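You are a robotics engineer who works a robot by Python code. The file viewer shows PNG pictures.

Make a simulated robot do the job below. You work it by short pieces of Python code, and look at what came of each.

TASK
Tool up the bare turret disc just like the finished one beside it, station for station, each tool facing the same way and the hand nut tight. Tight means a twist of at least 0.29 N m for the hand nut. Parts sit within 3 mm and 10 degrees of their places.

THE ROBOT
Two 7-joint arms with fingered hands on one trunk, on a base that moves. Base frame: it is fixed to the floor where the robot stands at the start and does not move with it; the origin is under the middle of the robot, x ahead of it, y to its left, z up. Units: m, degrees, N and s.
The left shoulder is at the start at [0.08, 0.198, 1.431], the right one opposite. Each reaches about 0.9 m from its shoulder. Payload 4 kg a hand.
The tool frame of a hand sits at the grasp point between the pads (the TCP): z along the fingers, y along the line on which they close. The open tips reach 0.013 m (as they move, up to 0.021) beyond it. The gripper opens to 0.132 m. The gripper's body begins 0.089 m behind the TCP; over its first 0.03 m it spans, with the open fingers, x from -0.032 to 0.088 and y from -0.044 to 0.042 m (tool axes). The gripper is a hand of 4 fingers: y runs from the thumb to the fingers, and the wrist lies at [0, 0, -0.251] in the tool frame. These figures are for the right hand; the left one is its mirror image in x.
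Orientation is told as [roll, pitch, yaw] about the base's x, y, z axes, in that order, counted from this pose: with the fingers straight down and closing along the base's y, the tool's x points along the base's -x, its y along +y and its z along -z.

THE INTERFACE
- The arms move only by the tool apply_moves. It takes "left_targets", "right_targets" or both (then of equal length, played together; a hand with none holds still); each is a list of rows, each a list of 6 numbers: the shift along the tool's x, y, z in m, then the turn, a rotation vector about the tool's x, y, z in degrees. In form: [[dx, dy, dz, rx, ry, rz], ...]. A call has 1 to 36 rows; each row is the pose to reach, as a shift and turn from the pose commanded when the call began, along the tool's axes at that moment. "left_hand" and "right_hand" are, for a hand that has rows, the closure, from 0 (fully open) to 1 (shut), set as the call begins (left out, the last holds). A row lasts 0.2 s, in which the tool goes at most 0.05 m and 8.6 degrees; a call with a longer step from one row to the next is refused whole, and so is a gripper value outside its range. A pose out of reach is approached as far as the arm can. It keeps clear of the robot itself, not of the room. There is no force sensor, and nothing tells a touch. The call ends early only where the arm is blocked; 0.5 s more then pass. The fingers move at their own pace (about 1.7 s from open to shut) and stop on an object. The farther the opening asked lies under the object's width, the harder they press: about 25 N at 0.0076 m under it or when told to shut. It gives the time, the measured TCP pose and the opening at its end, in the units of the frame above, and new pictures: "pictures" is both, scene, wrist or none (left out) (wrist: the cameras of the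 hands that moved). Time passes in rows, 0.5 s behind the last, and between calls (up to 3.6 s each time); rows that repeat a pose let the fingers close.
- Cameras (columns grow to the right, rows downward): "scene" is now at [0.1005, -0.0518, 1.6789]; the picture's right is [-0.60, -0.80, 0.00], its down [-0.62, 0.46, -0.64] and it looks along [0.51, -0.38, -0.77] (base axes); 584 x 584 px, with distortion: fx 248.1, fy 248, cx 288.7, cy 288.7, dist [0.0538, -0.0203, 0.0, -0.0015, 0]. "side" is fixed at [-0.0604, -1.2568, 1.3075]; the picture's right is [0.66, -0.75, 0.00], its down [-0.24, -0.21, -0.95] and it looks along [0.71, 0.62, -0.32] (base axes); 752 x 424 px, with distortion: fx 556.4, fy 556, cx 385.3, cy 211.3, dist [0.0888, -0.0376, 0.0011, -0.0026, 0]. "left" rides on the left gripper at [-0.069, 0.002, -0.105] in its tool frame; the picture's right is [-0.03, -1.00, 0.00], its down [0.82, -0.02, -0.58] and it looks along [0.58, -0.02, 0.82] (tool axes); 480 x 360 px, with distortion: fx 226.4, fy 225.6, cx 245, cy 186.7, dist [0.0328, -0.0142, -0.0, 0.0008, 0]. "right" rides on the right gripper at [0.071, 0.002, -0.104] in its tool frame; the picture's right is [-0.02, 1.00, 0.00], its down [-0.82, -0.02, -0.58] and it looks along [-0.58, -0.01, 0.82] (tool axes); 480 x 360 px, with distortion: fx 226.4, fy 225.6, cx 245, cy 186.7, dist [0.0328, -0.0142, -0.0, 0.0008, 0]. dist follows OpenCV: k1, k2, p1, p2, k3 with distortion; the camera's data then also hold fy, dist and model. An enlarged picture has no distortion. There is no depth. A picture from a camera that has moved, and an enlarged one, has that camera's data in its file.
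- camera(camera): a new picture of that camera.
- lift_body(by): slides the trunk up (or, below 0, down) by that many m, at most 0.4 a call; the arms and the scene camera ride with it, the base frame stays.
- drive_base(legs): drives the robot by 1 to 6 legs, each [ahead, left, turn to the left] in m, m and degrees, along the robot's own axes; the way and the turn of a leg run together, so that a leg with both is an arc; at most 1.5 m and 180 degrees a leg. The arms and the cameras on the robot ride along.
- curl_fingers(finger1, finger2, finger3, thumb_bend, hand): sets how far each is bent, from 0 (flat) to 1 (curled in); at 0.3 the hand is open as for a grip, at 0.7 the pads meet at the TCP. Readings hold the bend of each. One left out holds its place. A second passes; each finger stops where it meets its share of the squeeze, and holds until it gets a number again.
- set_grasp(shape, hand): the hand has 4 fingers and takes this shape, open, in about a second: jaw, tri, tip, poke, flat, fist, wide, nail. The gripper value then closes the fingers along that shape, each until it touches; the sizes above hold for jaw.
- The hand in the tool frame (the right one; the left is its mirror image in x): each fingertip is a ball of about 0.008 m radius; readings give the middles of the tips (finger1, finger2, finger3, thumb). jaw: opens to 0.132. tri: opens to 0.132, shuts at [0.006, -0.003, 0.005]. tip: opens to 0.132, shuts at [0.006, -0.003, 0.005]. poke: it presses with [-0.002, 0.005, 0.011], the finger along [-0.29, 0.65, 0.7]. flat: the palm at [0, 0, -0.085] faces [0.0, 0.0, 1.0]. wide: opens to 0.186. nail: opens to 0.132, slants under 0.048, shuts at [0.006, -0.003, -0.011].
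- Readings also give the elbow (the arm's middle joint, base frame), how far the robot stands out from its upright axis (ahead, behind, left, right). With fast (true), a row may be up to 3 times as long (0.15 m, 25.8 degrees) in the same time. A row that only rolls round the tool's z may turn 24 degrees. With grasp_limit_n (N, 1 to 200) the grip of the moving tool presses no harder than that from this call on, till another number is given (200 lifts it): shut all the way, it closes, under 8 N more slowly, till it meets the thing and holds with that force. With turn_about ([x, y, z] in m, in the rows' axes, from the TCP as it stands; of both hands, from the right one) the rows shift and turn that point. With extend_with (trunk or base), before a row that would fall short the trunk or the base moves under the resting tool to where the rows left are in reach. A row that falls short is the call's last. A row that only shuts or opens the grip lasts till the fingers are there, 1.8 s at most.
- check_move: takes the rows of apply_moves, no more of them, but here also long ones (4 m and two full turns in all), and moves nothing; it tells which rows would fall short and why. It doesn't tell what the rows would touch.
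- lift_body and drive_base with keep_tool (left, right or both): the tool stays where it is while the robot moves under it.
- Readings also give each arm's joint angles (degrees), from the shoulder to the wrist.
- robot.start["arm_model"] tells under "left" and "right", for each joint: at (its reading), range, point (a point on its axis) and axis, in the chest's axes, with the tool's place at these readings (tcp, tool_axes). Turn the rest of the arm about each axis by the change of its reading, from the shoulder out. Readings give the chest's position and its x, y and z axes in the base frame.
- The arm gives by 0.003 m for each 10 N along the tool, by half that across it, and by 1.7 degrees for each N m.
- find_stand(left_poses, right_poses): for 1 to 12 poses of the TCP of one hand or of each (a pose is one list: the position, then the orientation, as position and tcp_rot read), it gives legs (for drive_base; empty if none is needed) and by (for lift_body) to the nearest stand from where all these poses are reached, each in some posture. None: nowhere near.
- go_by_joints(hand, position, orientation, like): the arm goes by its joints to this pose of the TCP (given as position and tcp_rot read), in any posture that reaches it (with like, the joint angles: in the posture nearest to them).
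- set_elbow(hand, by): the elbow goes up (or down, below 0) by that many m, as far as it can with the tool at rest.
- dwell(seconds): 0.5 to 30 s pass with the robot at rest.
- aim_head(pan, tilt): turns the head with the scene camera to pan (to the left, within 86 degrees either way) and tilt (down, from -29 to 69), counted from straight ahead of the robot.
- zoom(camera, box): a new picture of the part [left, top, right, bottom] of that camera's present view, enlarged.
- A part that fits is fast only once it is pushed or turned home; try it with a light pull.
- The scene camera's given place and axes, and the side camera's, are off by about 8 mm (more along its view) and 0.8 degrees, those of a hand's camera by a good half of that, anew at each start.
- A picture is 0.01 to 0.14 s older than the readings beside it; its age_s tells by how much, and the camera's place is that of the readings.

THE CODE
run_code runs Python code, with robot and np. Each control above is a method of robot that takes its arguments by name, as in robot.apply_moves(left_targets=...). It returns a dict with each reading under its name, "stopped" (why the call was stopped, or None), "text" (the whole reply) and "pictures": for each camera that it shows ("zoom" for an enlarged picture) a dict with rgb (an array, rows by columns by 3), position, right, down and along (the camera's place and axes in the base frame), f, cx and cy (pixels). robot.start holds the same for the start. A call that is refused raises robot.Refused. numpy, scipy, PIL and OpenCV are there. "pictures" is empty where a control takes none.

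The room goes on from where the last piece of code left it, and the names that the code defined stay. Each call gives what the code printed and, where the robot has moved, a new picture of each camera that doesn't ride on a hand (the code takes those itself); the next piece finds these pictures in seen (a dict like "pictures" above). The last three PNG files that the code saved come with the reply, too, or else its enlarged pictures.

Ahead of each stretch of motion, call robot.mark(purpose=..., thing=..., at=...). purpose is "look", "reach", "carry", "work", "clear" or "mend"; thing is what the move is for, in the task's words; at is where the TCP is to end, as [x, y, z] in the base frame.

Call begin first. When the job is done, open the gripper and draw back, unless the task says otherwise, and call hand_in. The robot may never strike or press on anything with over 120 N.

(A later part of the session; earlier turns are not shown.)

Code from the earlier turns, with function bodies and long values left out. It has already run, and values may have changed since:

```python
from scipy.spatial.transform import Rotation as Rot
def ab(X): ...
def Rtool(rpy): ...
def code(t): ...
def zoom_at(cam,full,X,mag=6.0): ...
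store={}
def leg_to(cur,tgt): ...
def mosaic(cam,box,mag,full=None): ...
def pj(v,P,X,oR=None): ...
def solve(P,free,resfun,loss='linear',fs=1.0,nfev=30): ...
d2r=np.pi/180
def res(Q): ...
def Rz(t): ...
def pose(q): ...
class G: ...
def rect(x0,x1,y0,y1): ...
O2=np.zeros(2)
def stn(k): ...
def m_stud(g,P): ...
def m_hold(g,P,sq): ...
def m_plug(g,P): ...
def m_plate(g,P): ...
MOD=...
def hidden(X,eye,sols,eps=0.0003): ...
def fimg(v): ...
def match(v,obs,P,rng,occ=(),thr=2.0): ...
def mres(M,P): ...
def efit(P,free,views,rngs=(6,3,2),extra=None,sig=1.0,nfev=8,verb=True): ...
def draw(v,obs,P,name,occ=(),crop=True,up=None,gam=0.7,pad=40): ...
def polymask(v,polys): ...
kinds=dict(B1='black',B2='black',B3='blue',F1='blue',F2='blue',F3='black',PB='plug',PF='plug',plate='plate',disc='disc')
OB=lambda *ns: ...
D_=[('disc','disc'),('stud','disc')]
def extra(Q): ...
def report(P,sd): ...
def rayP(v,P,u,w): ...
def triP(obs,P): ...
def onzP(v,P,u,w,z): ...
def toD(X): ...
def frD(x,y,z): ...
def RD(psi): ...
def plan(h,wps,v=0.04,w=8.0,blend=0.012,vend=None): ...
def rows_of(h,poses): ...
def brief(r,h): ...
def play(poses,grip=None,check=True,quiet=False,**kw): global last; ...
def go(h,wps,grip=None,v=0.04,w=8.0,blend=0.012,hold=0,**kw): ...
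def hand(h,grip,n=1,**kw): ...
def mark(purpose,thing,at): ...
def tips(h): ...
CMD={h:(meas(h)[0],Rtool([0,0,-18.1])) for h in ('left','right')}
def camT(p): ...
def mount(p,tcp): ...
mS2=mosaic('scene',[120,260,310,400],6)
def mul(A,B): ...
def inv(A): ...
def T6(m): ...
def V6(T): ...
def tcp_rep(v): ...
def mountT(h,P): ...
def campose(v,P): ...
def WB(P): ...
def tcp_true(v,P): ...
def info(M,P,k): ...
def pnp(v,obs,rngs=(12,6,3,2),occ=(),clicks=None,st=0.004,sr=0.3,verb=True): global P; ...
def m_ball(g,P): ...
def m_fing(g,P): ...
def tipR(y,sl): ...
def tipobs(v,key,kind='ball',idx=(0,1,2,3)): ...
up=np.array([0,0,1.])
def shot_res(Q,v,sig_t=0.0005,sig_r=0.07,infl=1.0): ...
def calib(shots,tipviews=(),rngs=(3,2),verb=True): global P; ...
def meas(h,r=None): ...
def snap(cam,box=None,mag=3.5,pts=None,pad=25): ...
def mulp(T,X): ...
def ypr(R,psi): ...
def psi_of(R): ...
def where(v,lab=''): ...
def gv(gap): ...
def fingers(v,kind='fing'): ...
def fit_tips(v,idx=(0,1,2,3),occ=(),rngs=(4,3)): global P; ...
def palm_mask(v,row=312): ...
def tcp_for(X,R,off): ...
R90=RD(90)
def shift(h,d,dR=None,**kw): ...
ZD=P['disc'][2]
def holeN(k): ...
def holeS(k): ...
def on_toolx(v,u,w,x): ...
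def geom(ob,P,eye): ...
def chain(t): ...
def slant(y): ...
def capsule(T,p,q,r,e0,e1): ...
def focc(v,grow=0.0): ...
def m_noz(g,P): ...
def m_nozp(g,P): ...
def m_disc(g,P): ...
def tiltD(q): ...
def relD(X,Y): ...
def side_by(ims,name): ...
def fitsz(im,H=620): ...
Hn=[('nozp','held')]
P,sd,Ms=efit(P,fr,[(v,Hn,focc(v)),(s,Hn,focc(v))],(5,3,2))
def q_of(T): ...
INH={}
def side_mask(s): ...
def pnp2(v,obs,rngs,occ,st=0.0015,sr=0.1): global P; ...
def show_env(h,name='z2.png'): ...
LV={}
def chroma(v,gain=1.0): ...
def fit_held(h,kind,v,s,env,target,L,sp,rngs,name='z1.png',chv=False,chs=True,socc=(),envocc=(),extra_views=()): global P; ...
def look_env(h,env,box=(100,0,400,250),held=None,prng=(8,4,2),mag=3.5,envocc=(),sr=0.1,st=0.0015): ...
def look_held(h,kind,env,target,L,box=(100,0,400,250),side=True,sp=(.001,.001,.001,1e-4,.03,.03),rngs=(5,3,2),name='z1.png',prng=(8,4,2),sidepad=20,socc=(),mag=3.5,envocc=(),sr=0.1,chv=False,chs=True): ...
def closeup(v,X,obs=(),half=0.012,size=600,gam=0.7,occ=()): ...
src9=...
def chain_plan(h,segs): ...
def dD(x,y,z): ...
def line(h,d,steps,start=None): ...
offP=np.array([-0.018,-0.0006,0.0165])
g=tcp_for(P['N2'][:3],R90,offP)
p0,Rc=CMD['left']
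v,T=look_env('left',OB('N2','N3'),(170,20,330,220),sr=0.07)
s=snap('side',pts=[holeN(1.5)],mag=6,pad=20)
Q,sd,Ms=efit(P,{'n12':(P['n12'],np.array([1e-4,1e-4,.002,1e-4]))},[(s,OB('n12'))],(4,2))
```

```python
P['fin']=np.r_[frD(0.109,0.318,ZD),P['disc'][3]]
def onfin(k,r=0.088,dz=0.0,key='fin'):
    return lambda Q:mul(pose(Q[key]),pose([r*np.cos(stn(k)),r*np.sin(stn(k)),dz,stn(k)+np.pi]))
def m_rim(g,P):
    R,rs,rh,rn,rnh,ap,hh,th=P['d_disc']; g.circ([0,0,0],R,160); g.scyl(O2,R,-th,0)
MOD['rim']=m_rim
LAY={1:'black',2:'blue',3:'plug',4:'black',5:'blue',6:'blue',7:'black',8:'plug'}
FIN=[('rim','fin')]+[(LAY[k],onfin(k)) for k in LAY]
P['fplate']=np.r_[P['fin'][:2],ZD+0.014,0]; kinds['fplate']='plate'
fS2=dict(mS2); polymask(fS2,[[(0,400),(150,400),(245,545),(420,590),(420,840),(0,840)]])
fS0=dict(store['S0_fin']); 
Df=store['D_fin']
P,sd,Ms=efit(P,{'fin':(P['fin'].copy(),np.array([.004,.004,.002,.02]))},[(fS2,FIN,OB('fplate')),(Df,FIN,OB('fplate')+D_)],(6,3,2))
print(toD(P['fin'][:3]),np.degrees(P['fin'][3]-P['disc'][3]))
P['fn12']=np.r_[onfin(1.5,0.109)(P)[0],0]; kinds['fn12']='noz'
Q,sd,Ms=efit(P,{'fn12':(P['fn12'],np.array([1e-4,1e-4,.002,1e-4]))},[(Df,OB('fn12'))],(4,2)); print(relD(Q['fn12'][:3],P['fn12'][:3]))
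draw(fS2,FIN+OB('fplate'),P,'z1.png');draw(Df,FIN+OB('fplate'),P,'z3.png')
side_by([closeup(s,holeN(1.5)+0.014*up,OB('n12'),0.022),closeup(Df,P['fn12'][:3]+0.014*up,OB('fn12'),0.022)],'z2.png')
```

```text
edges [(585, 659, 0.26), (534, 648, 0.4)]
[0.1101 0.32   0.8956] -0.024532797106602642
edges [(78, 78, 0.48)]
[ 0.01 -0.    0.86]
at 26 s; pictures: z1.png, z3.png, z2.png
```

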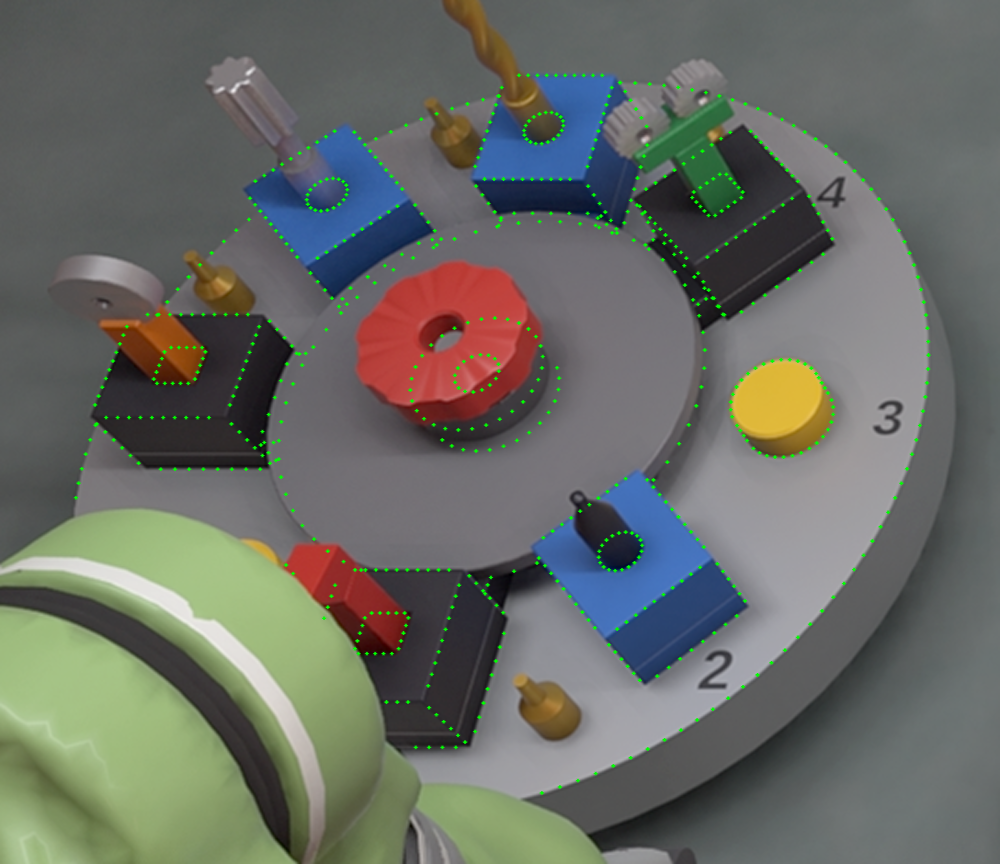

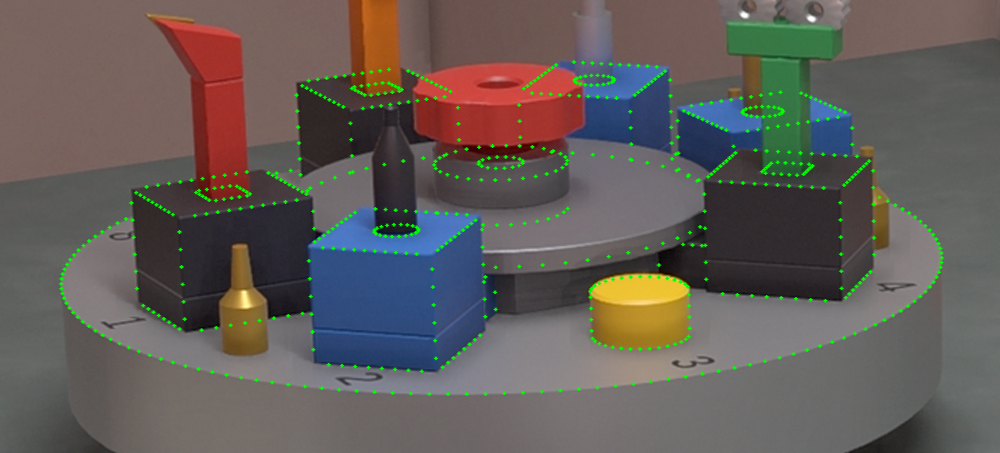

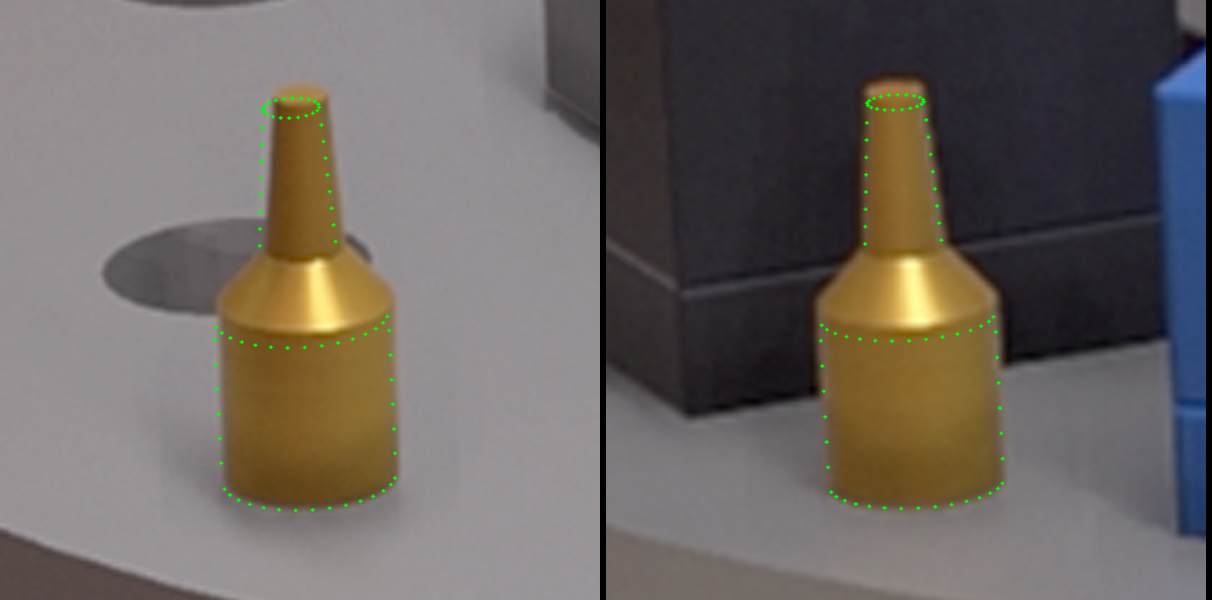

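```python
P['d_noz']=np.array([0.0064,0.0137,0.00286,0.018,0.00205,0.030]); P['d_pin']=np.array([0.0027,0.0118,0.001]); LP=0.0118
for k in ('N2','N3','N4'): P[k][2]=0.8557
def correct(h,T,X,off): return CMD[h][0]+(np.array(X)-mulp(T,off))
offP=np.array([-0.018,-0.0006,0.0172])
def pick_noz(n,T):
    g=correct('left',T,P[n][:3],offP); Rc=CMD['left'][1]
    go('left',[(g,Rc)],v=0.008)
    hand('left',1.0,grasp_limit_n=12); tips('left')
    INH['left']=(np.array([-0.0175,-0.0007,0.0170]),Rc.T)
def carry_noz(k,via):
    p0,Rc=CMD['left']; hov=tcp_for(holeN(k)+(LP+0.005)*up,Rc,INH['left'][0])+dD(0.0008,0,0)
    mark('carry','coolant nozzle',hov-0.017*up)
    ps=chain_plan('left',[line('left',up,[0.003,0.009,0.017]),([(np.r_[p0[:2],0.915],Rc)]+[(frD(*w),Rc) for w in via]+[(hov+0.018*up,Rc),(hov,Rc)],dict(v=0.04,blend=0.012))])
    play({'left':ps}); tips('left')
pick_noz('N2',T)
carry_noz(4.5,[(-0.075,0.19,0.965),(0.0,0.07,0.985),(0.075,-0.03,0.975)])
T,Th,tip=look_held('left','nozp',D_,holeN(4.5),LP,side=False,sp=(.001,.001,.0004,1e-4,.03,.03)); show_env('left')
```

```text
t 27.2 left at [-0.1109  0.2526  0.8744] err mm [-1.7  0.9  1.4] deg [ 0.3 -0.  -0.1] gap 0.0283 j [31.8, -31.7, 36.8, 92.2, 139.0, 119.9, -72.1] trunk 1.4325  
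t 28.5 left at [-0.111   0.2528  0.8748] err mm [-1.7  1.1  1.8] deg [ 0.2 -0.1 -0.1] gap 0.006 j [31.8, -31.7, 36.8, 92.3, 139.0, 119.8, -72.1] trunk 1.4325  
tip [0.65, 0.69, 0.71, 0.68] [[-18.7, 15.2, 4.5], [17.7, 8.7, 5.1], [18.2, -6.4, 6.0], [-18.2, -12.5, 6.2]]
t 32.3 left at [ 0.1008 -0.0626  0.9293] err mm [ 0.  -3.3 -0.2] deg [ 0.3 -0.   0. ] gap 0.005 j [-21.0, 13.1, 23.8, 65.2, 133.9, 127.9, -24.3] trunk 1.4332  
tip [0.67, 0.71, 0.71, 0.68] [[-18.2, 12.5, 3.2], [17.2, 6.3, 4.7], [17.7, -3.5, 5.4], [-17.8, -10.2, 5.1]]
edges [(79, 84, 0.45)]
L30 shift [-0.66  0.54 -0.17] deg [ 0.    0.04 -0.05] sd [0.25 0.22 0.13]
 true [ 0.1001 -0.0617  0.9294] psi 90.02 tilt [0.48 0.04] | true-cmd [-0.71 -2.51 -0.13] [0.48 0.04 0.02] | true-rep [ 0.17  0.69 -0.18]
edges [(21, 55, 0.9)]
held: yaw 17.52 tilt [0.52 1.  ] base-target [-0.23 -2.47 16.85] tip-target [-0.43 -2.37  5.06] sd [0.22 0.21 0.39] [0.01 0.42 0.52]
in tool [-17.4   -0.4   16.96] moved [ 0.1   0.3  -0.04]
at 32 s; pictures: scene, side, z1.png, z2.png
```

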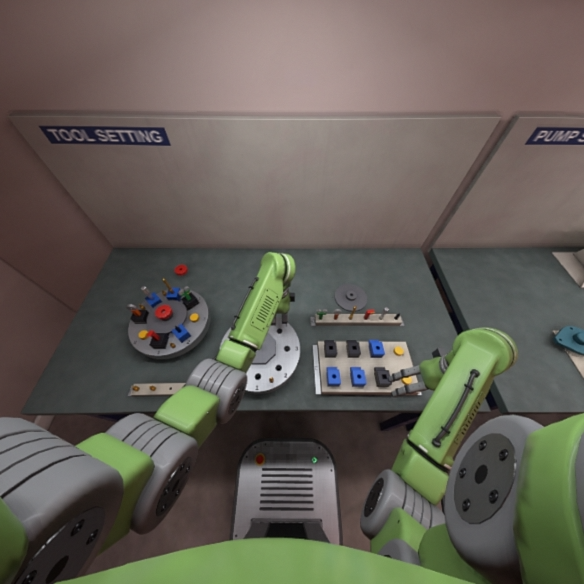

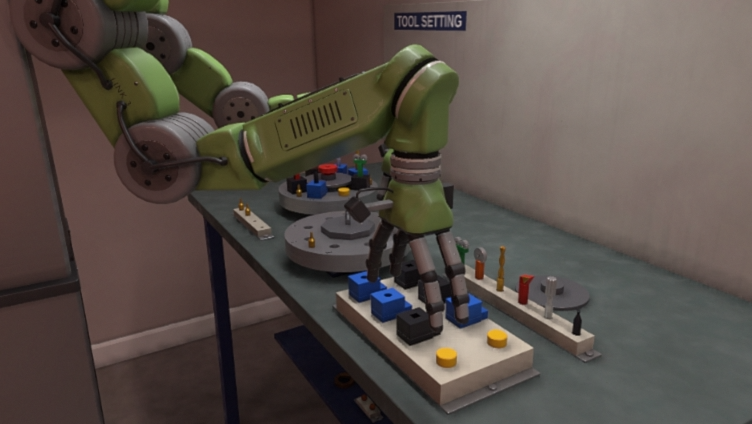

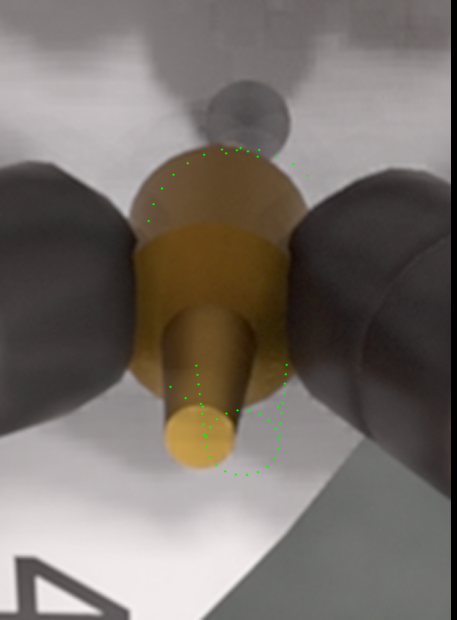

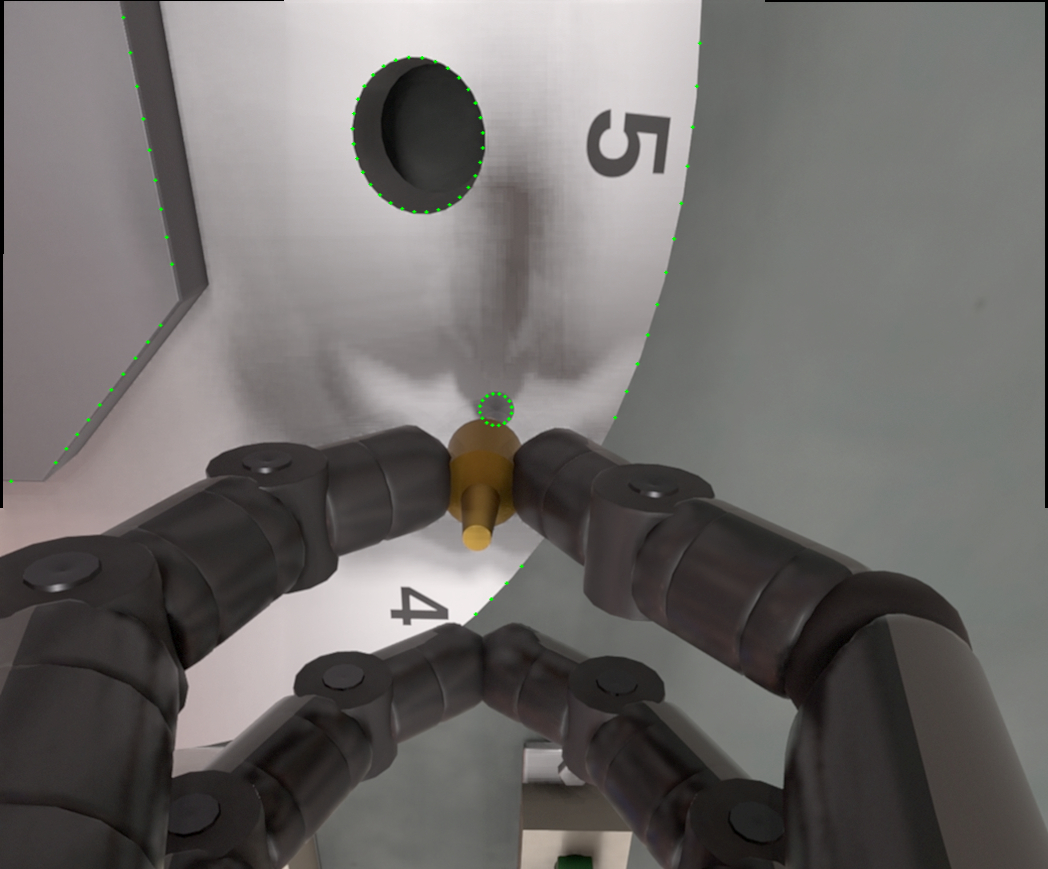

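```python
src10=r'''
def score(v,obs,P,occ,rng=2):
    M=match(v,obs,P,rng,occ); 
    if len(M['i'])==0: return 0
    return float((M['w']*np.exp(-.5*(mres(M,P)/0.9)**2)).sum())
def search_held(h,kind,v,grid,chv=True,env=(),top=4,rngs=(5,3),sp=(.001,.001,.0005,1e-4,.05,.05)):
    """grid: 6-vectors (shift, rotation) in tool axes applied to the held part"""
    T=tcp_true(v,P); w=chroma(v) if chv else v; oc=focc(v)+list(env); Hn=[(kind,'held')]; res=[]
    for g in grid:
        Q=dict(P); I=(INH[h][0]+g[:3],Rot.from_rotvec(g[3:]).as_matrix()@INH[h][1]); Q['held']=q_of(mul(T,I)); M=match(w,Hn,Q,3,oc); res.append((M['w'].sum(),Q))
    res.sort(key=lambda r:-r[0]); out=[]
    for _,Q in res[:top]:
        Q,sd,Ms=efit(Q,{'held':(Q['held'].copy(),np.array(sp))},[(w,Hn,oc)],rngs,verb=False); out.append((score(w,Hn,Q,oc),Q['held']))
    out.sort(key=lambda r:-r[0]); print('scores',[round(o[0],1) for o in out]); INH[h]=mul(inv(T),pose(out[0][1]))
GN=[np.array([dx,dy,0,rx*d2r,ry*d2r,0]) for dx in (-.0007,0,.0007) for dy in (-.001,0,.0008,.0016) for rx in (-4,-2,0,2,4) for ry in (-2,0,2)]
'''
open('lib10.py','w').write(src10); exec(src10)
v=LV['left']; INH['left']=(np.array([-0.0175,-0.0007,0.0170]),CMD['left'][1].T)
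search_held('left','nozp',v,GN)
T,Th,tip=fit_held('left','nozp',v,None,D_,holeN(4.5),LP,(.001,.001,.0004,1e-4,.03,.03),(3,2))
sc=snap('scene',pts=[holeN(4.5)],mag=6,pad=20)
side_by([closeup(v,Th[0]+0.012*up,Hn,0.014),closeup(sc,holeN(4.5),Hn+D_,0.06)],'z2.png')
```

```text
scores [36.5, 36.1, 36.0, 35.9]
edges [(52, 53, 0.37)]
held: yaw 17.51 tilt [ 0.39 -0.9 ] base-target [-1.63 -2.58 16.22] tip-target [-1.45 -2.5   4.42] sd [0.1  0.13 0.37] [0.01 0.22 0.22]
in tool [-17.28   1.01  17.6 ] moved [-0.1   0.03  0.15]
at 32 s; pictures: z1.png, z2.png
```

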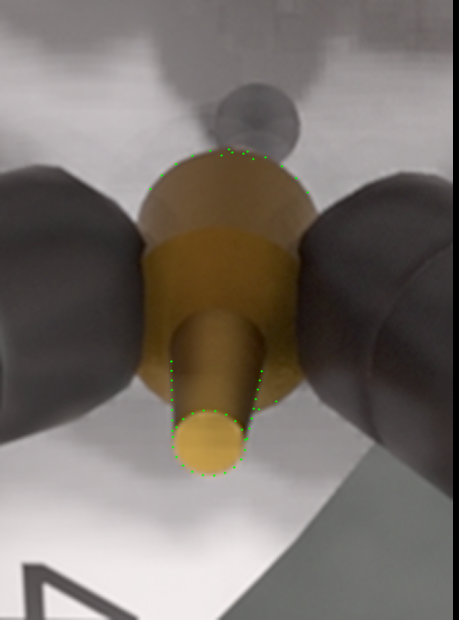

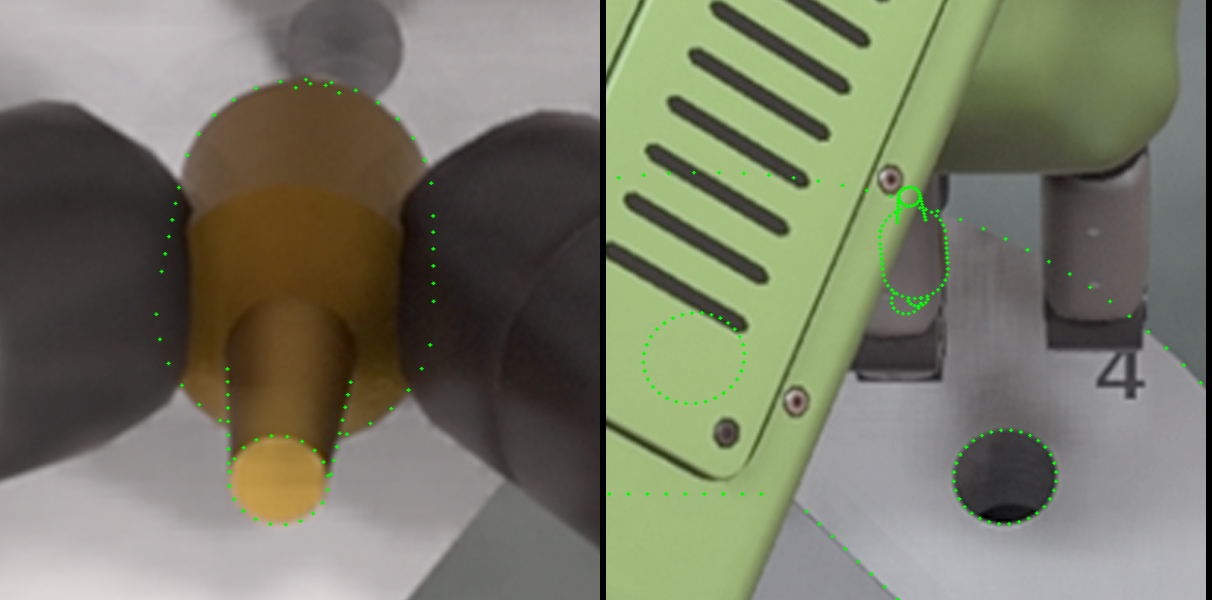

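```python
shift('left',[0.0015,0.0025,-0.003],v=0.005)
T,Th,tip=look_held('left','nozp',D_,holeN(4.5),LP,side=False,sp=(.001,.001,.0003,1e-4,.03,.03),rngs=(3,2))
```

```text
t 33.1 left at [ 0.1016 -0.0593  0.9262] err mm [-0.7 -2.6 -0.3] deg [ 0.1 -0.2  0. ] gap 0.005 j [-20.5, 13.0, 23.4, 65.3, 134.5, 127.0, -24.1] trunk 1.4332  
edges [(71, 72, 0.45)]
L32 shift [ 0.52 -0.05  0.01] deg [ 0.01  0.06 -0.06] sd [0.25 0.22 0.14]
 true [ 0.1014 -0.0585  0.9262] psi 90.05 tilt [ 0.31 -0.03] | true-cmd [-0.86 -1.81 -0.33] [ 0.31 -0.03  0.05] | true-rep [ 0.72  0.64 -0.18]
edges [(51, 53, 0.46)]
held: yaw 17.54 tilt [ 0.25 -0.88] base-target [-0.29  0.54 12.87] tip-target [-0.11  0.6   1.07] sd [0.1  0.11 0.29] [0.01 0.21 0.22]
in tool [-17.25   1.02  17.7 ] moved [0.03 0.01 0.1 ]
at 33 s; pictures: scene, side, z1.png
```

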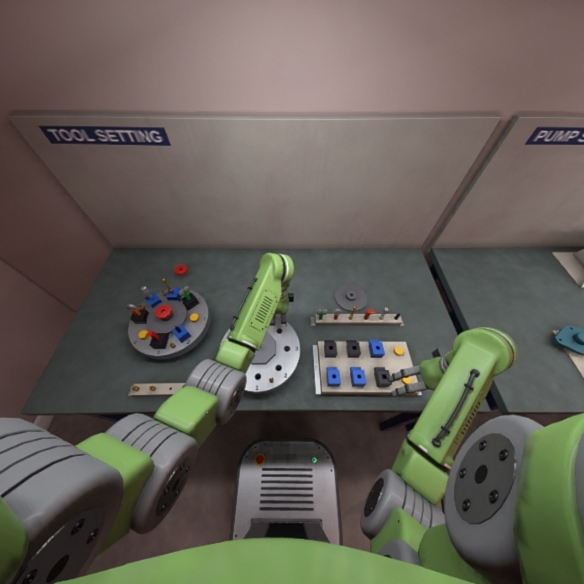

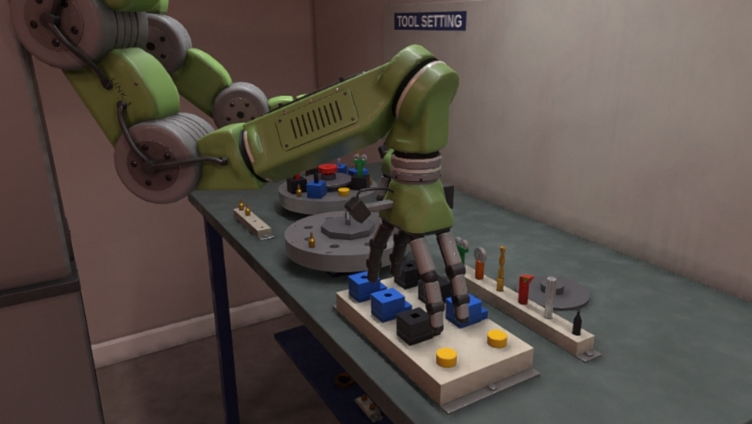

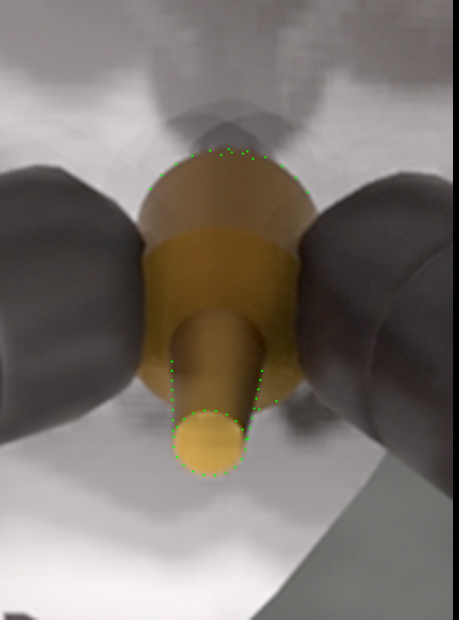

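```python
def insert(h,tip,Th,target,push,step=0.003,first=None,lat=1.0,grip=None):
    """take out the tip's offset in the first row, then straight down till the base is home, and push more"""
    p,R=CMD[h]; e=(tip-target)*lat; e[2]=0; H=Th[0][2]-target[2]; h0=max(tip[2]-target[2],0)
    zs=[min(0.6*h0,step)]
    while zs[-1]<H+push-1e-5: zs.append(min(zs[-1]+(step*0.6 if zs[-1]<h0+0.001 else step),H+push))
    return play({h:[(p-e-z*up,R) for z in zs]},grip)
insert('left',tip,Th,holeN(4.5),0.0042)
INH['left']=(INH['left'][0]-np.array([0,0,0.001]),INH['left'][1])
T,Th,tip=look_held('left','noz',D_,holeN(4.5),LP,side=False,sp=(.001,.001,.001,1e-4,.03,.03),rngs=(5,3,2))
```

```text
t 34.9 left at [ 0.1029 -0.0596  0.9149] err mm [ 0.5 -2.3  5.5] deg [ 0.2 -0.4  0. ] gap 0.0053 j [-20.5, 14.2, 21.3, 64.2, 136.4, 123.6, -22.0] trunk 1.4334  
edges [(63, 64, 0.39)]
L33 shift [-0.52  0.19 -0.03] deg [-0.01  0.02 -0.02] sd [0.24 0.2  0.13]
 true [ 0.103  -0.0586  0.9147] psi 90.12 tilt [ 0.52 -0.34] | true-cmd [ 0.6  -1.25  5.29] [ 0.52 -0.34  0.12] | true-rep [ 0.12  0.81 -0.18]
edges [(25, 50, 0.56)]
held: yaw 17.61 tilt [1.58 0.23] base-target [1.46 0.73 2.46] tip-target [ 1.42  1.05 -9.33] sd [0.18 0.31 0.86] [0.01 0.5  0.4 ]
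in tool [-17.42   0.9   16.71] moved [-0.17 -0.11  0.01]
at 35 s; pictures: scene, side, z1.png
```

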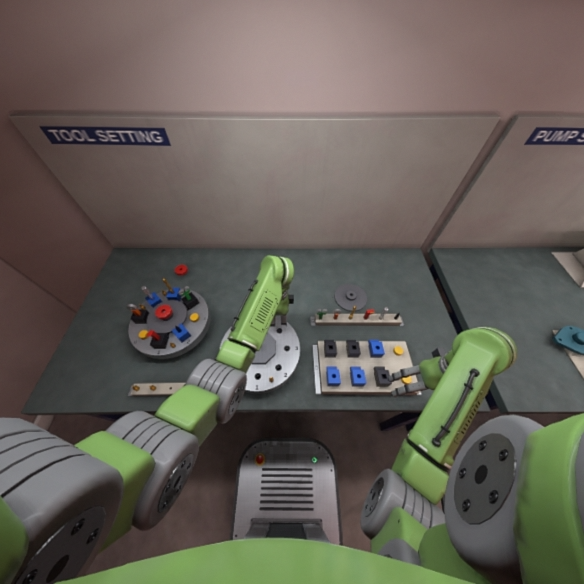

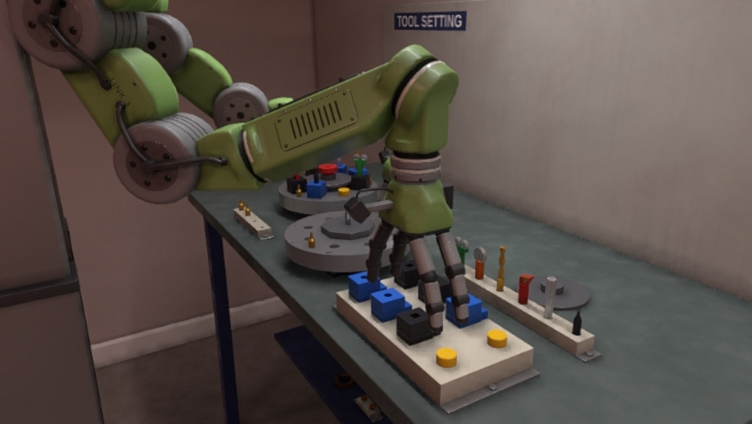

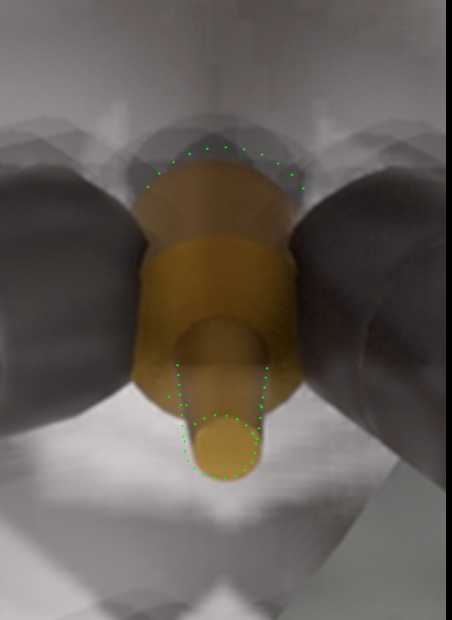

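```python
v=LV['left']
GN2=[np.array([dx,dy,dz,rx*d2r,ry*d2r,0]) for dx in (0,.001) for dy in (0,.001,.002) for dz in (0,-.0015) for rx in (-2,0,2,4,6) for ry in (-2,0,2)]
search_held('left','noz',v,GN2,sp=(.001,.001,.001,1e-4,.05,.05))
T,Th,tip=fit_held('left','noz',v,None,D_,holeN(4.5),LP,(.001,.001,.0015,1e-4,.03,.03),(3,2),chv=True)
print(fit_tips(v,occ=[('noz','held')])*1e3); tips('left')
s=snap('side',pts=[holeN(4.5)],mag=6,pad=20)
side_by([closeup(v,Th[0]+0.012*up,[('noz','held')],0.016),closeup(s,holeN(4.5)+0.01*up,[('noz','held')],0.04)],'z2.png')
```

```text
scores [28.3, 28.2, 27.6, 27.6]
edges [(47, 50, 0.43)]
held: yaw 17.59 tilt [-1.16  2.76] base-target [0.6  0.28 4.19] tip-target [ 0.03  0.04 -7.59] sd [0.14 0.26 0.78] [0.01 0.35 0.25]
in tool [-16.99   1.76  14.97] moved [-0.02  0.01 -0.05]
[[-18.2091  12.6236   3.2104]
 [ 17.8004   6.363    4.5304]
 [ 17.9003  -3.8902   5.3478]
 [-18.0026 -10.1065   3.9705]]
tip [0.68, 0.71, 0.71, 0.68] [[-18.2, 12.5, 3.2], [17.2, 6.3, 4.7], [17.7, -3.5, 5.4], [-17.5, -10.1, 3.9]]
at 35 s; pictures: z1.png, z2.png
```

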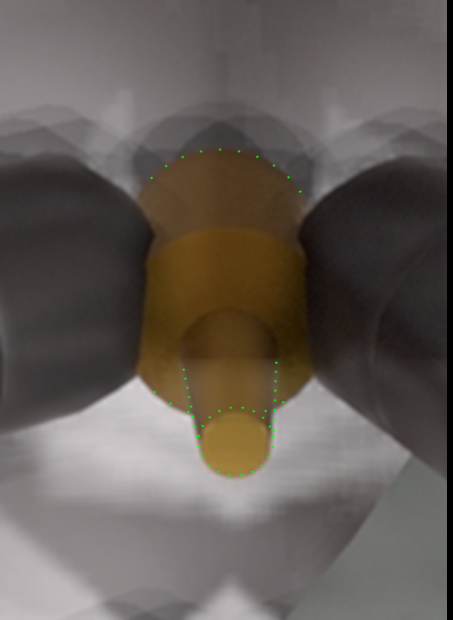

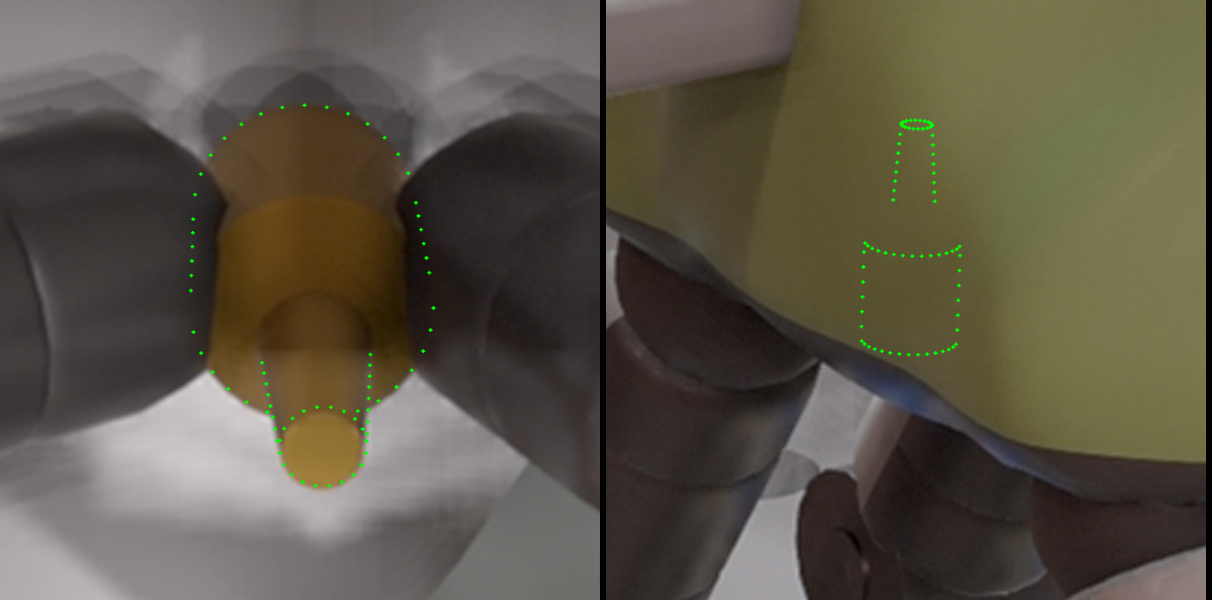

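```python
p,R=CMD['left']
play({'left':[(p+dD(-0.0012,0,0.0),R),(p+dD(-0.0024,0.0001,-0.0008),R),(p+dD(-0.0026,0.0001,-0.002),R)]})
v,T=look_env('left',D_,held='noz')
GN3=[np.array([dx,dy,dz,rx*d2r,ry*d2r,0]) for dx in (-.0005,.0005) for dy in (-.0015,-.0007,0) for dz in (0,.001) for rx in (-4,-2,0,2) for ry in (-2,0,2)]
search_held('left','noz',v,GN3,sp=(.001,.001,.001,1e-4,.05,.05))
T,Th,tip=fit_held('left','noz',v,None,D_,holeN(4.5),LP,(.001,.001,.0015,1e-4,.03,.03),(3,2),chv=True)
```

```text
t 35.8 left at [ 0.1019 -0.0589  0.9116] err mm [ 2.1 -1.7  4.2] deg [ 0.2 -0.5 -0.1] gap 0.0054 j [-20.6, 13.5, 21.3, 64.8, 136.6, 123.1, -21.8] trunk 1.432  
edges [(61, 61, 0.51)]
L35 shift [-1.1  -0.69  0.93] deg [ 0.    0.05 -0.08] sd [0.23 0.2  0.13]
 true [ 0.1014 -0.0578  0.9113] psi 90.02 tilt [ 0.43 -0.46] | true-cmd [ 1.59 -0.61  3.92] [ 0.43 -0.46  0.02] | true-rep [-0.92  0.13  0.73]
scores [30.3, 30.2, 30.1, 28.4]
edges [(50, 51, 0.33)]
held: yaw 17.46 tilt [-2.84 -0.42] base-target [-0.02  0.32  0.61] tip-target [  0.07  -0.27 -11.18] sd [0.13 0.26 0.75] [0.01 0.31 0.25]
in tool [-16.31   0.83  15.16] moved [-0.01 -0.01 -0.05]
at 36 s; pictures: scene, side, z1.png
```

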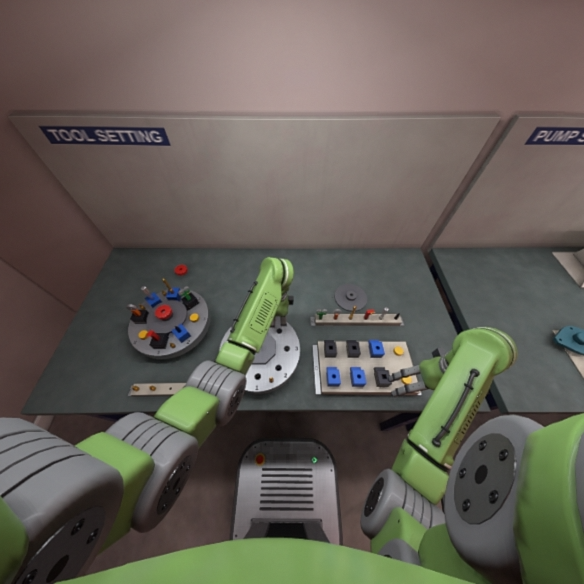

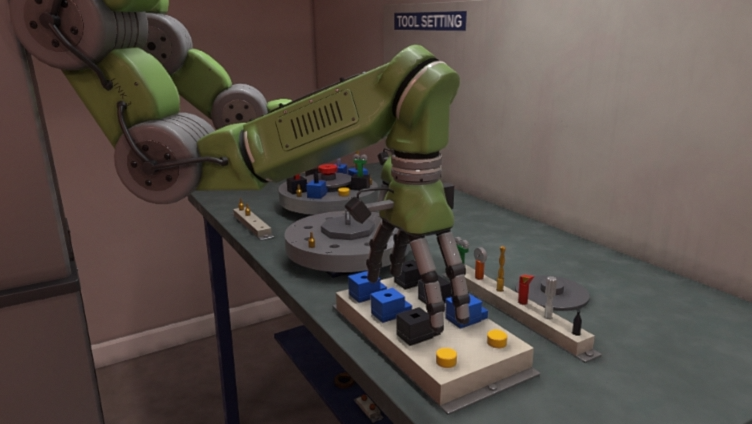

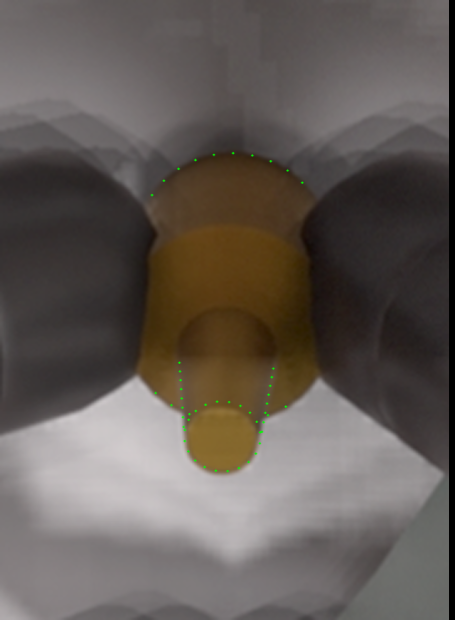

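```python
p,R=CMD['left']
play({'left':[(p+dD(-0.0002,-0.0012,-0.0008),R)]})
v,T=look_env('left',D_,held='noz')
search_held('left','noz',v,[np.array([dx,0,dz,rx*d2r,ry*d2r,0]) for dx in (-.001,-.0005,0) for dz in (0,.001) for rx in (-1,1) for ry in (-3,-1.5,0,1.5,3)],sp=(.001,.001,.001,1e-4,.05,.05))
T,Th,tip=fit_held('left','noz',v,None,D_,holeN(4.5),LP,(.001,.001,.0015,1e-4,.03,.03),(3,2),chv=True)
```

```text
t 36.3 left at [ 0.101  -0.058   0.9113] err mm [1.4 0.4 4.7] deg [ 0.2 -0.5 -0.1] gap 0.0054 j [-20.7, 13.6, 21.2, 64.7, 136.7, 122.9, -21.5] trunk 1.432  
edges [(61, 61, 0.52)]
L36 shift [ 0.64 -0.4  -1.67] deg [-0.01  0.05 -0.03] sd [0.23 0.2  0.14]
 true [ 0.1014 -0.0585  0.911 ] psi 90.02 tilt [ 0.61 -0.54] | true-cmd [ 1.83 -0.14  4.35] [ 0.61 -0.54  0.02] | true-rep [-0.29 -0.29 -0.93]
scores [30.5, 30.5, 30.5, 29.2]
edges [(47, 51, 0.4)]
held: yaw 17.50 tilt [-0.87 -0.36] base-target [0.01 0.1  0.27] tip-target [  0.08  -0.08 -11.53] sd [0.14 0.25 0.72] [0.01 0.31 0.26]
in tool [-16.77   0.87  15.17] moved [-0.   -0.02  0.01]
at 36 s; pictures: scene, side, z1.png
```

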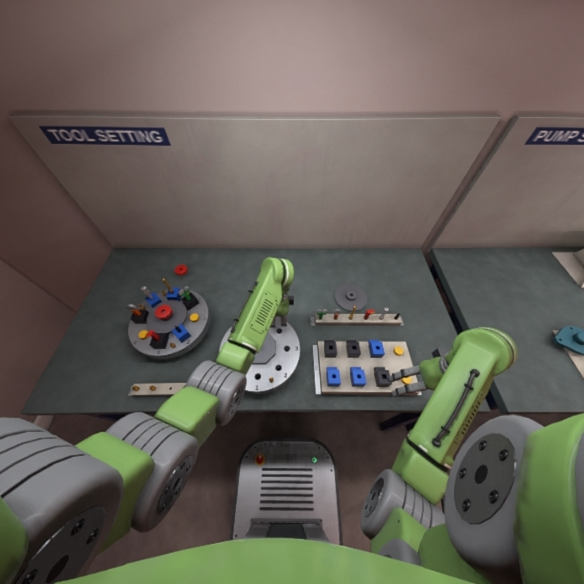

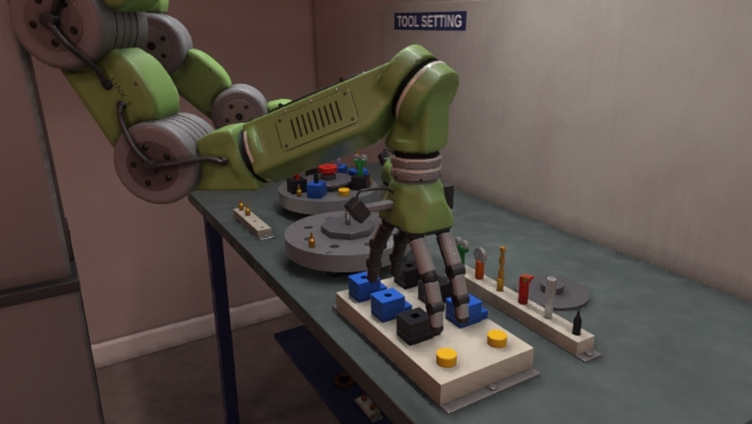

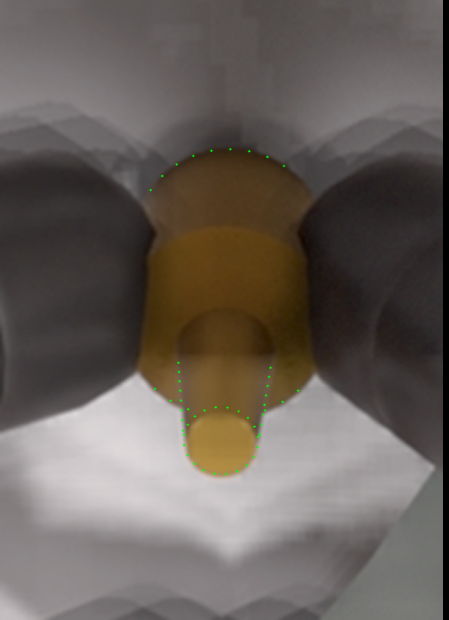

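```python
def release(h,thing,gap,unload):
    p,R=CMD[h]; mark('clear',thing,p+0.04*up)
    return play({h:[(p+dD(*unload),R)]*2},{h:gv(gap)},check=False)
def to_noz(n,via,env):
    p0,Rc=CMD['left']; g=tcp_for(P[n][:3],Rc,offP)+dD(0.001,0,0); mark('reach','coolant nozzle',g)
    go('left',[(p0+0.04*up,Rc)]+[(frD(*w),Rc) for w in via]+[(g+0.045*up,Rc),(g+0.014*up,Rc)],v=0.042,blend=0.012)
    v,T=look_env('left',OB(*env),(170,20,330,220),sr=0.07)
    print('nozzle in tool',mulp(inv(T),P[n][:3])*1e3); show_env('left','z1.png'); return T
release('left','coolant nozzle',0.028,(0.002,0.001,0.0038))
P['n45']=np.r_[holeN(4.5),0]; kinds['n45']='noz'
T=to_noz('N3',[(0.06,0.0,0.972),(0.0,0.08,0.972),(-0.085,0.22,0.955)],('N3','N4'))
```

```text
t 37.1 left at [ 0.1012 -0.0584  0.9107] err mm [-0.5 -1.   0.3] deg [ 0.1 -0.2  0. ] gap 0.0102 j [-20.5, 13.5, 21.2, 64.7, 136.8, 123.2, -21.9] trunk 1.4319  
t 40.4 left at [-0.1096  0.3007  0.8862] err mm [ 0.  -1.1 -0.7] deg [ 0.1 -0.1  0.1] gap 0.0297 j [39.8, -27.3, 39.0, 88.0, 136.9, 123.5, -82.2] trunk 1.4327  
edges [(102, 104, 0.39)]
L37 shift [ 0.86 -0.2   0.94] deg [ 0.    0.03 -0.02] sd [0.14 0.16 0.15]
 true [-0.1089  0.3011  0.8868] psi 90.09 tilt [ 0.26 -0.04] | true-cmd [ 0.66 -0.78 -0.14] [ 0.26 -0.04  0.09] | true-rep [ 0.54 -0.46 -0.  ]
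nozzle in tool [-18.638    1.0556  31.1403]
at 40 s; pictures: scene, side, z1.png
```

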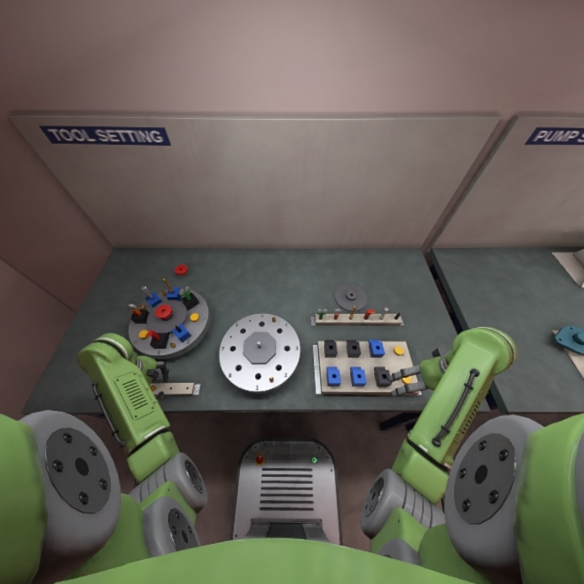

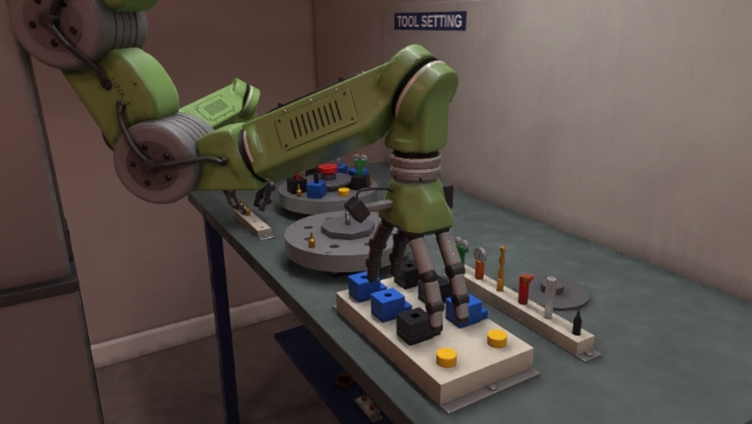

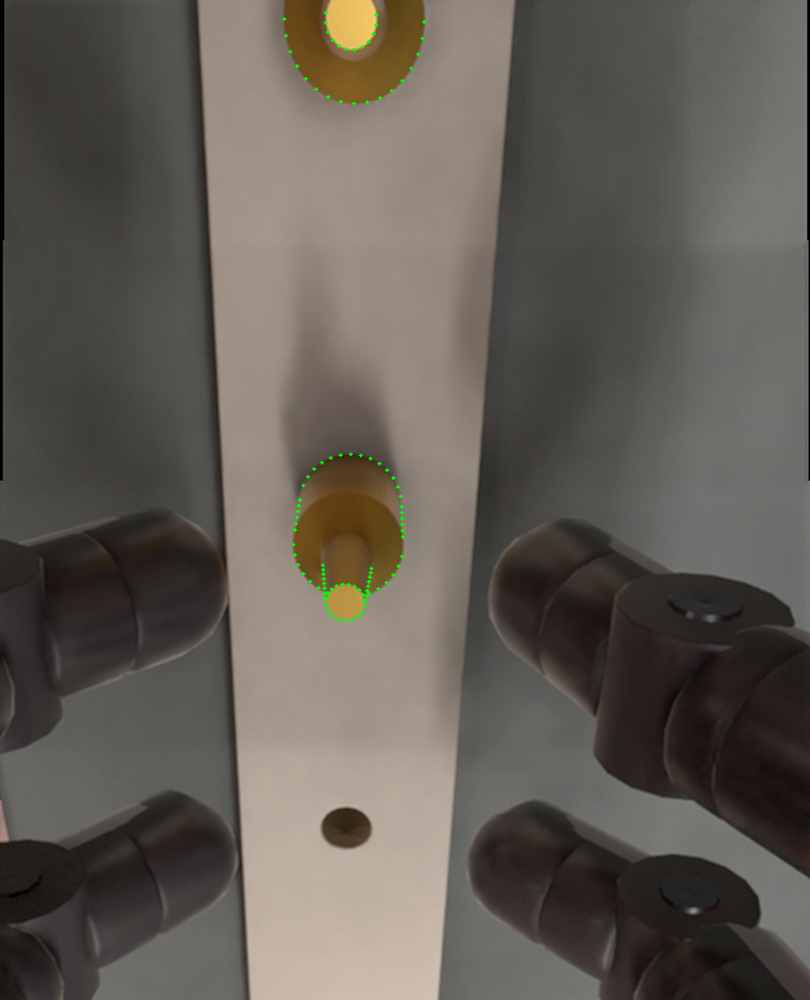

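```python
def look_scene(env,pts,pad=12,rngs=(4,2),occ=()):
    sc=snap('scene',pts=pts,mag=6,pad=pad); sc['T0']=campose(sc,P); pnp2(sc,env,rngs,list(occ),st=0.001,sr=0.05); return sc
sc=look_scene(D_,[frD(.13,.13,ZD),frD(-.13,-.13,ZD),frD(-.13,.13,ZD),frD(.13,-.13,ZD)],pad=0)
side_by([closeup(sc,holeN(4.5)+0.014*up,OB('n45'),0.022),closeup(sc,holeN(1.5)+0.014*up,OB('n12'),0.022)],'z2.png')
offP=np.array([-0.018,-0.0002,0.0175])
pick_noz('N3',T)
carry_noz(5.5,[(-0.085,0.22,0.96),(0.0,0.10,0.975),(0.075,0.04,0.965)])
def hover_noz(k,env=D_):
    v,T=look_env('left',env,held='nozp'); search_held('left','nozp',v,GN)
    return fit_held('left','nozp',v,None,env,holeN(k),LP,(.001,.001,.0004,1e-4,.03,.03),(3,2))
T,Th,tip=hover_noz(5.5); show_env('left','z3.png')
```

```text
edges [(571, 584, 0.1)]
S38 shift [-0.01 -0.19 -0.36] deg [ 0.02 -0.03  0.  ] sd [0.52 0.54 0.24]
t 41.4 left at [-0.1106  0.303   0.8743] err mm [0.2 0.5 1.1] deg [ 0.1 -0.1  0. ] gap 0.0297 j [40.3, -26.4, 36.9, 87.1, 138.8, 120.2, -80.8] trunk 1.4327  
t 42.7 left at [-0.1106  0.3029  0.8745] err mm [0.3 0.4 1.3] deg [ 0.1 -0.1  0. ] gap 0.0074 j [40.3, -26.4, 36.9, 87.2, 138.8, 120.2, -80.8] trunk 1.4327  
tip [0.67, 0.71, 0.69, 0.66] [[-17.4, 13.0, 5.0], [17.9, 6.3, 4.9], [18.3, -9.4, 5.2], [-18.9, -14.7, 5.0]]
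t 46.4 left at [0.1008 0.0218 0.929 ] err mm [ 0.  -2.5 -0.5] deg [ 0.3  0.1 -0.1] gap 0.0067 j [-10.9, 6.6, 27.7, 69.3, 132.4, 130.4, -35.9] trunk 1.4326  
tip [0.69, 0.72, 0.71, 0.66] [[-18.5, 9.8, 5.4], [18.4, 4.1, 4.9], [17.8, -7.1, 3.9], [-19.3, -11.9, 5.5]]
edges [(94, 109, 0.41)]
L39 shift [-0.6   1.26  0.54] deg [-0.06 -0.    0.1 ] sd [0.25 0.24 0.12]
 true [0.0994 0.0232 0.9291] psi 89.94 tilt [ 0.23 -0.09] | true-cmd [-1.45 -1.04 -0.4 ] [ 0.23 -0.09 -0.06] | true-rep [-0.12  0.68  0.61]
scores [35.3, 35.1, 33.0, 30.0]
edges [(52, 53, 0.4)]
held: yaw 17.44 tilt [0.58 0.21] base-target [-0.14 -2.41 16.26] tip-target [-0.19 -2.29  4.46] sd [0.14 0.15 0.37] [0.01 0.21 0.29]
in tool [-16.06  -1.16  17.22] moved [-0.08  0.01  0.07]
at 46 s; pictures: scene, side, z2.png, z1.png, z3.png
```

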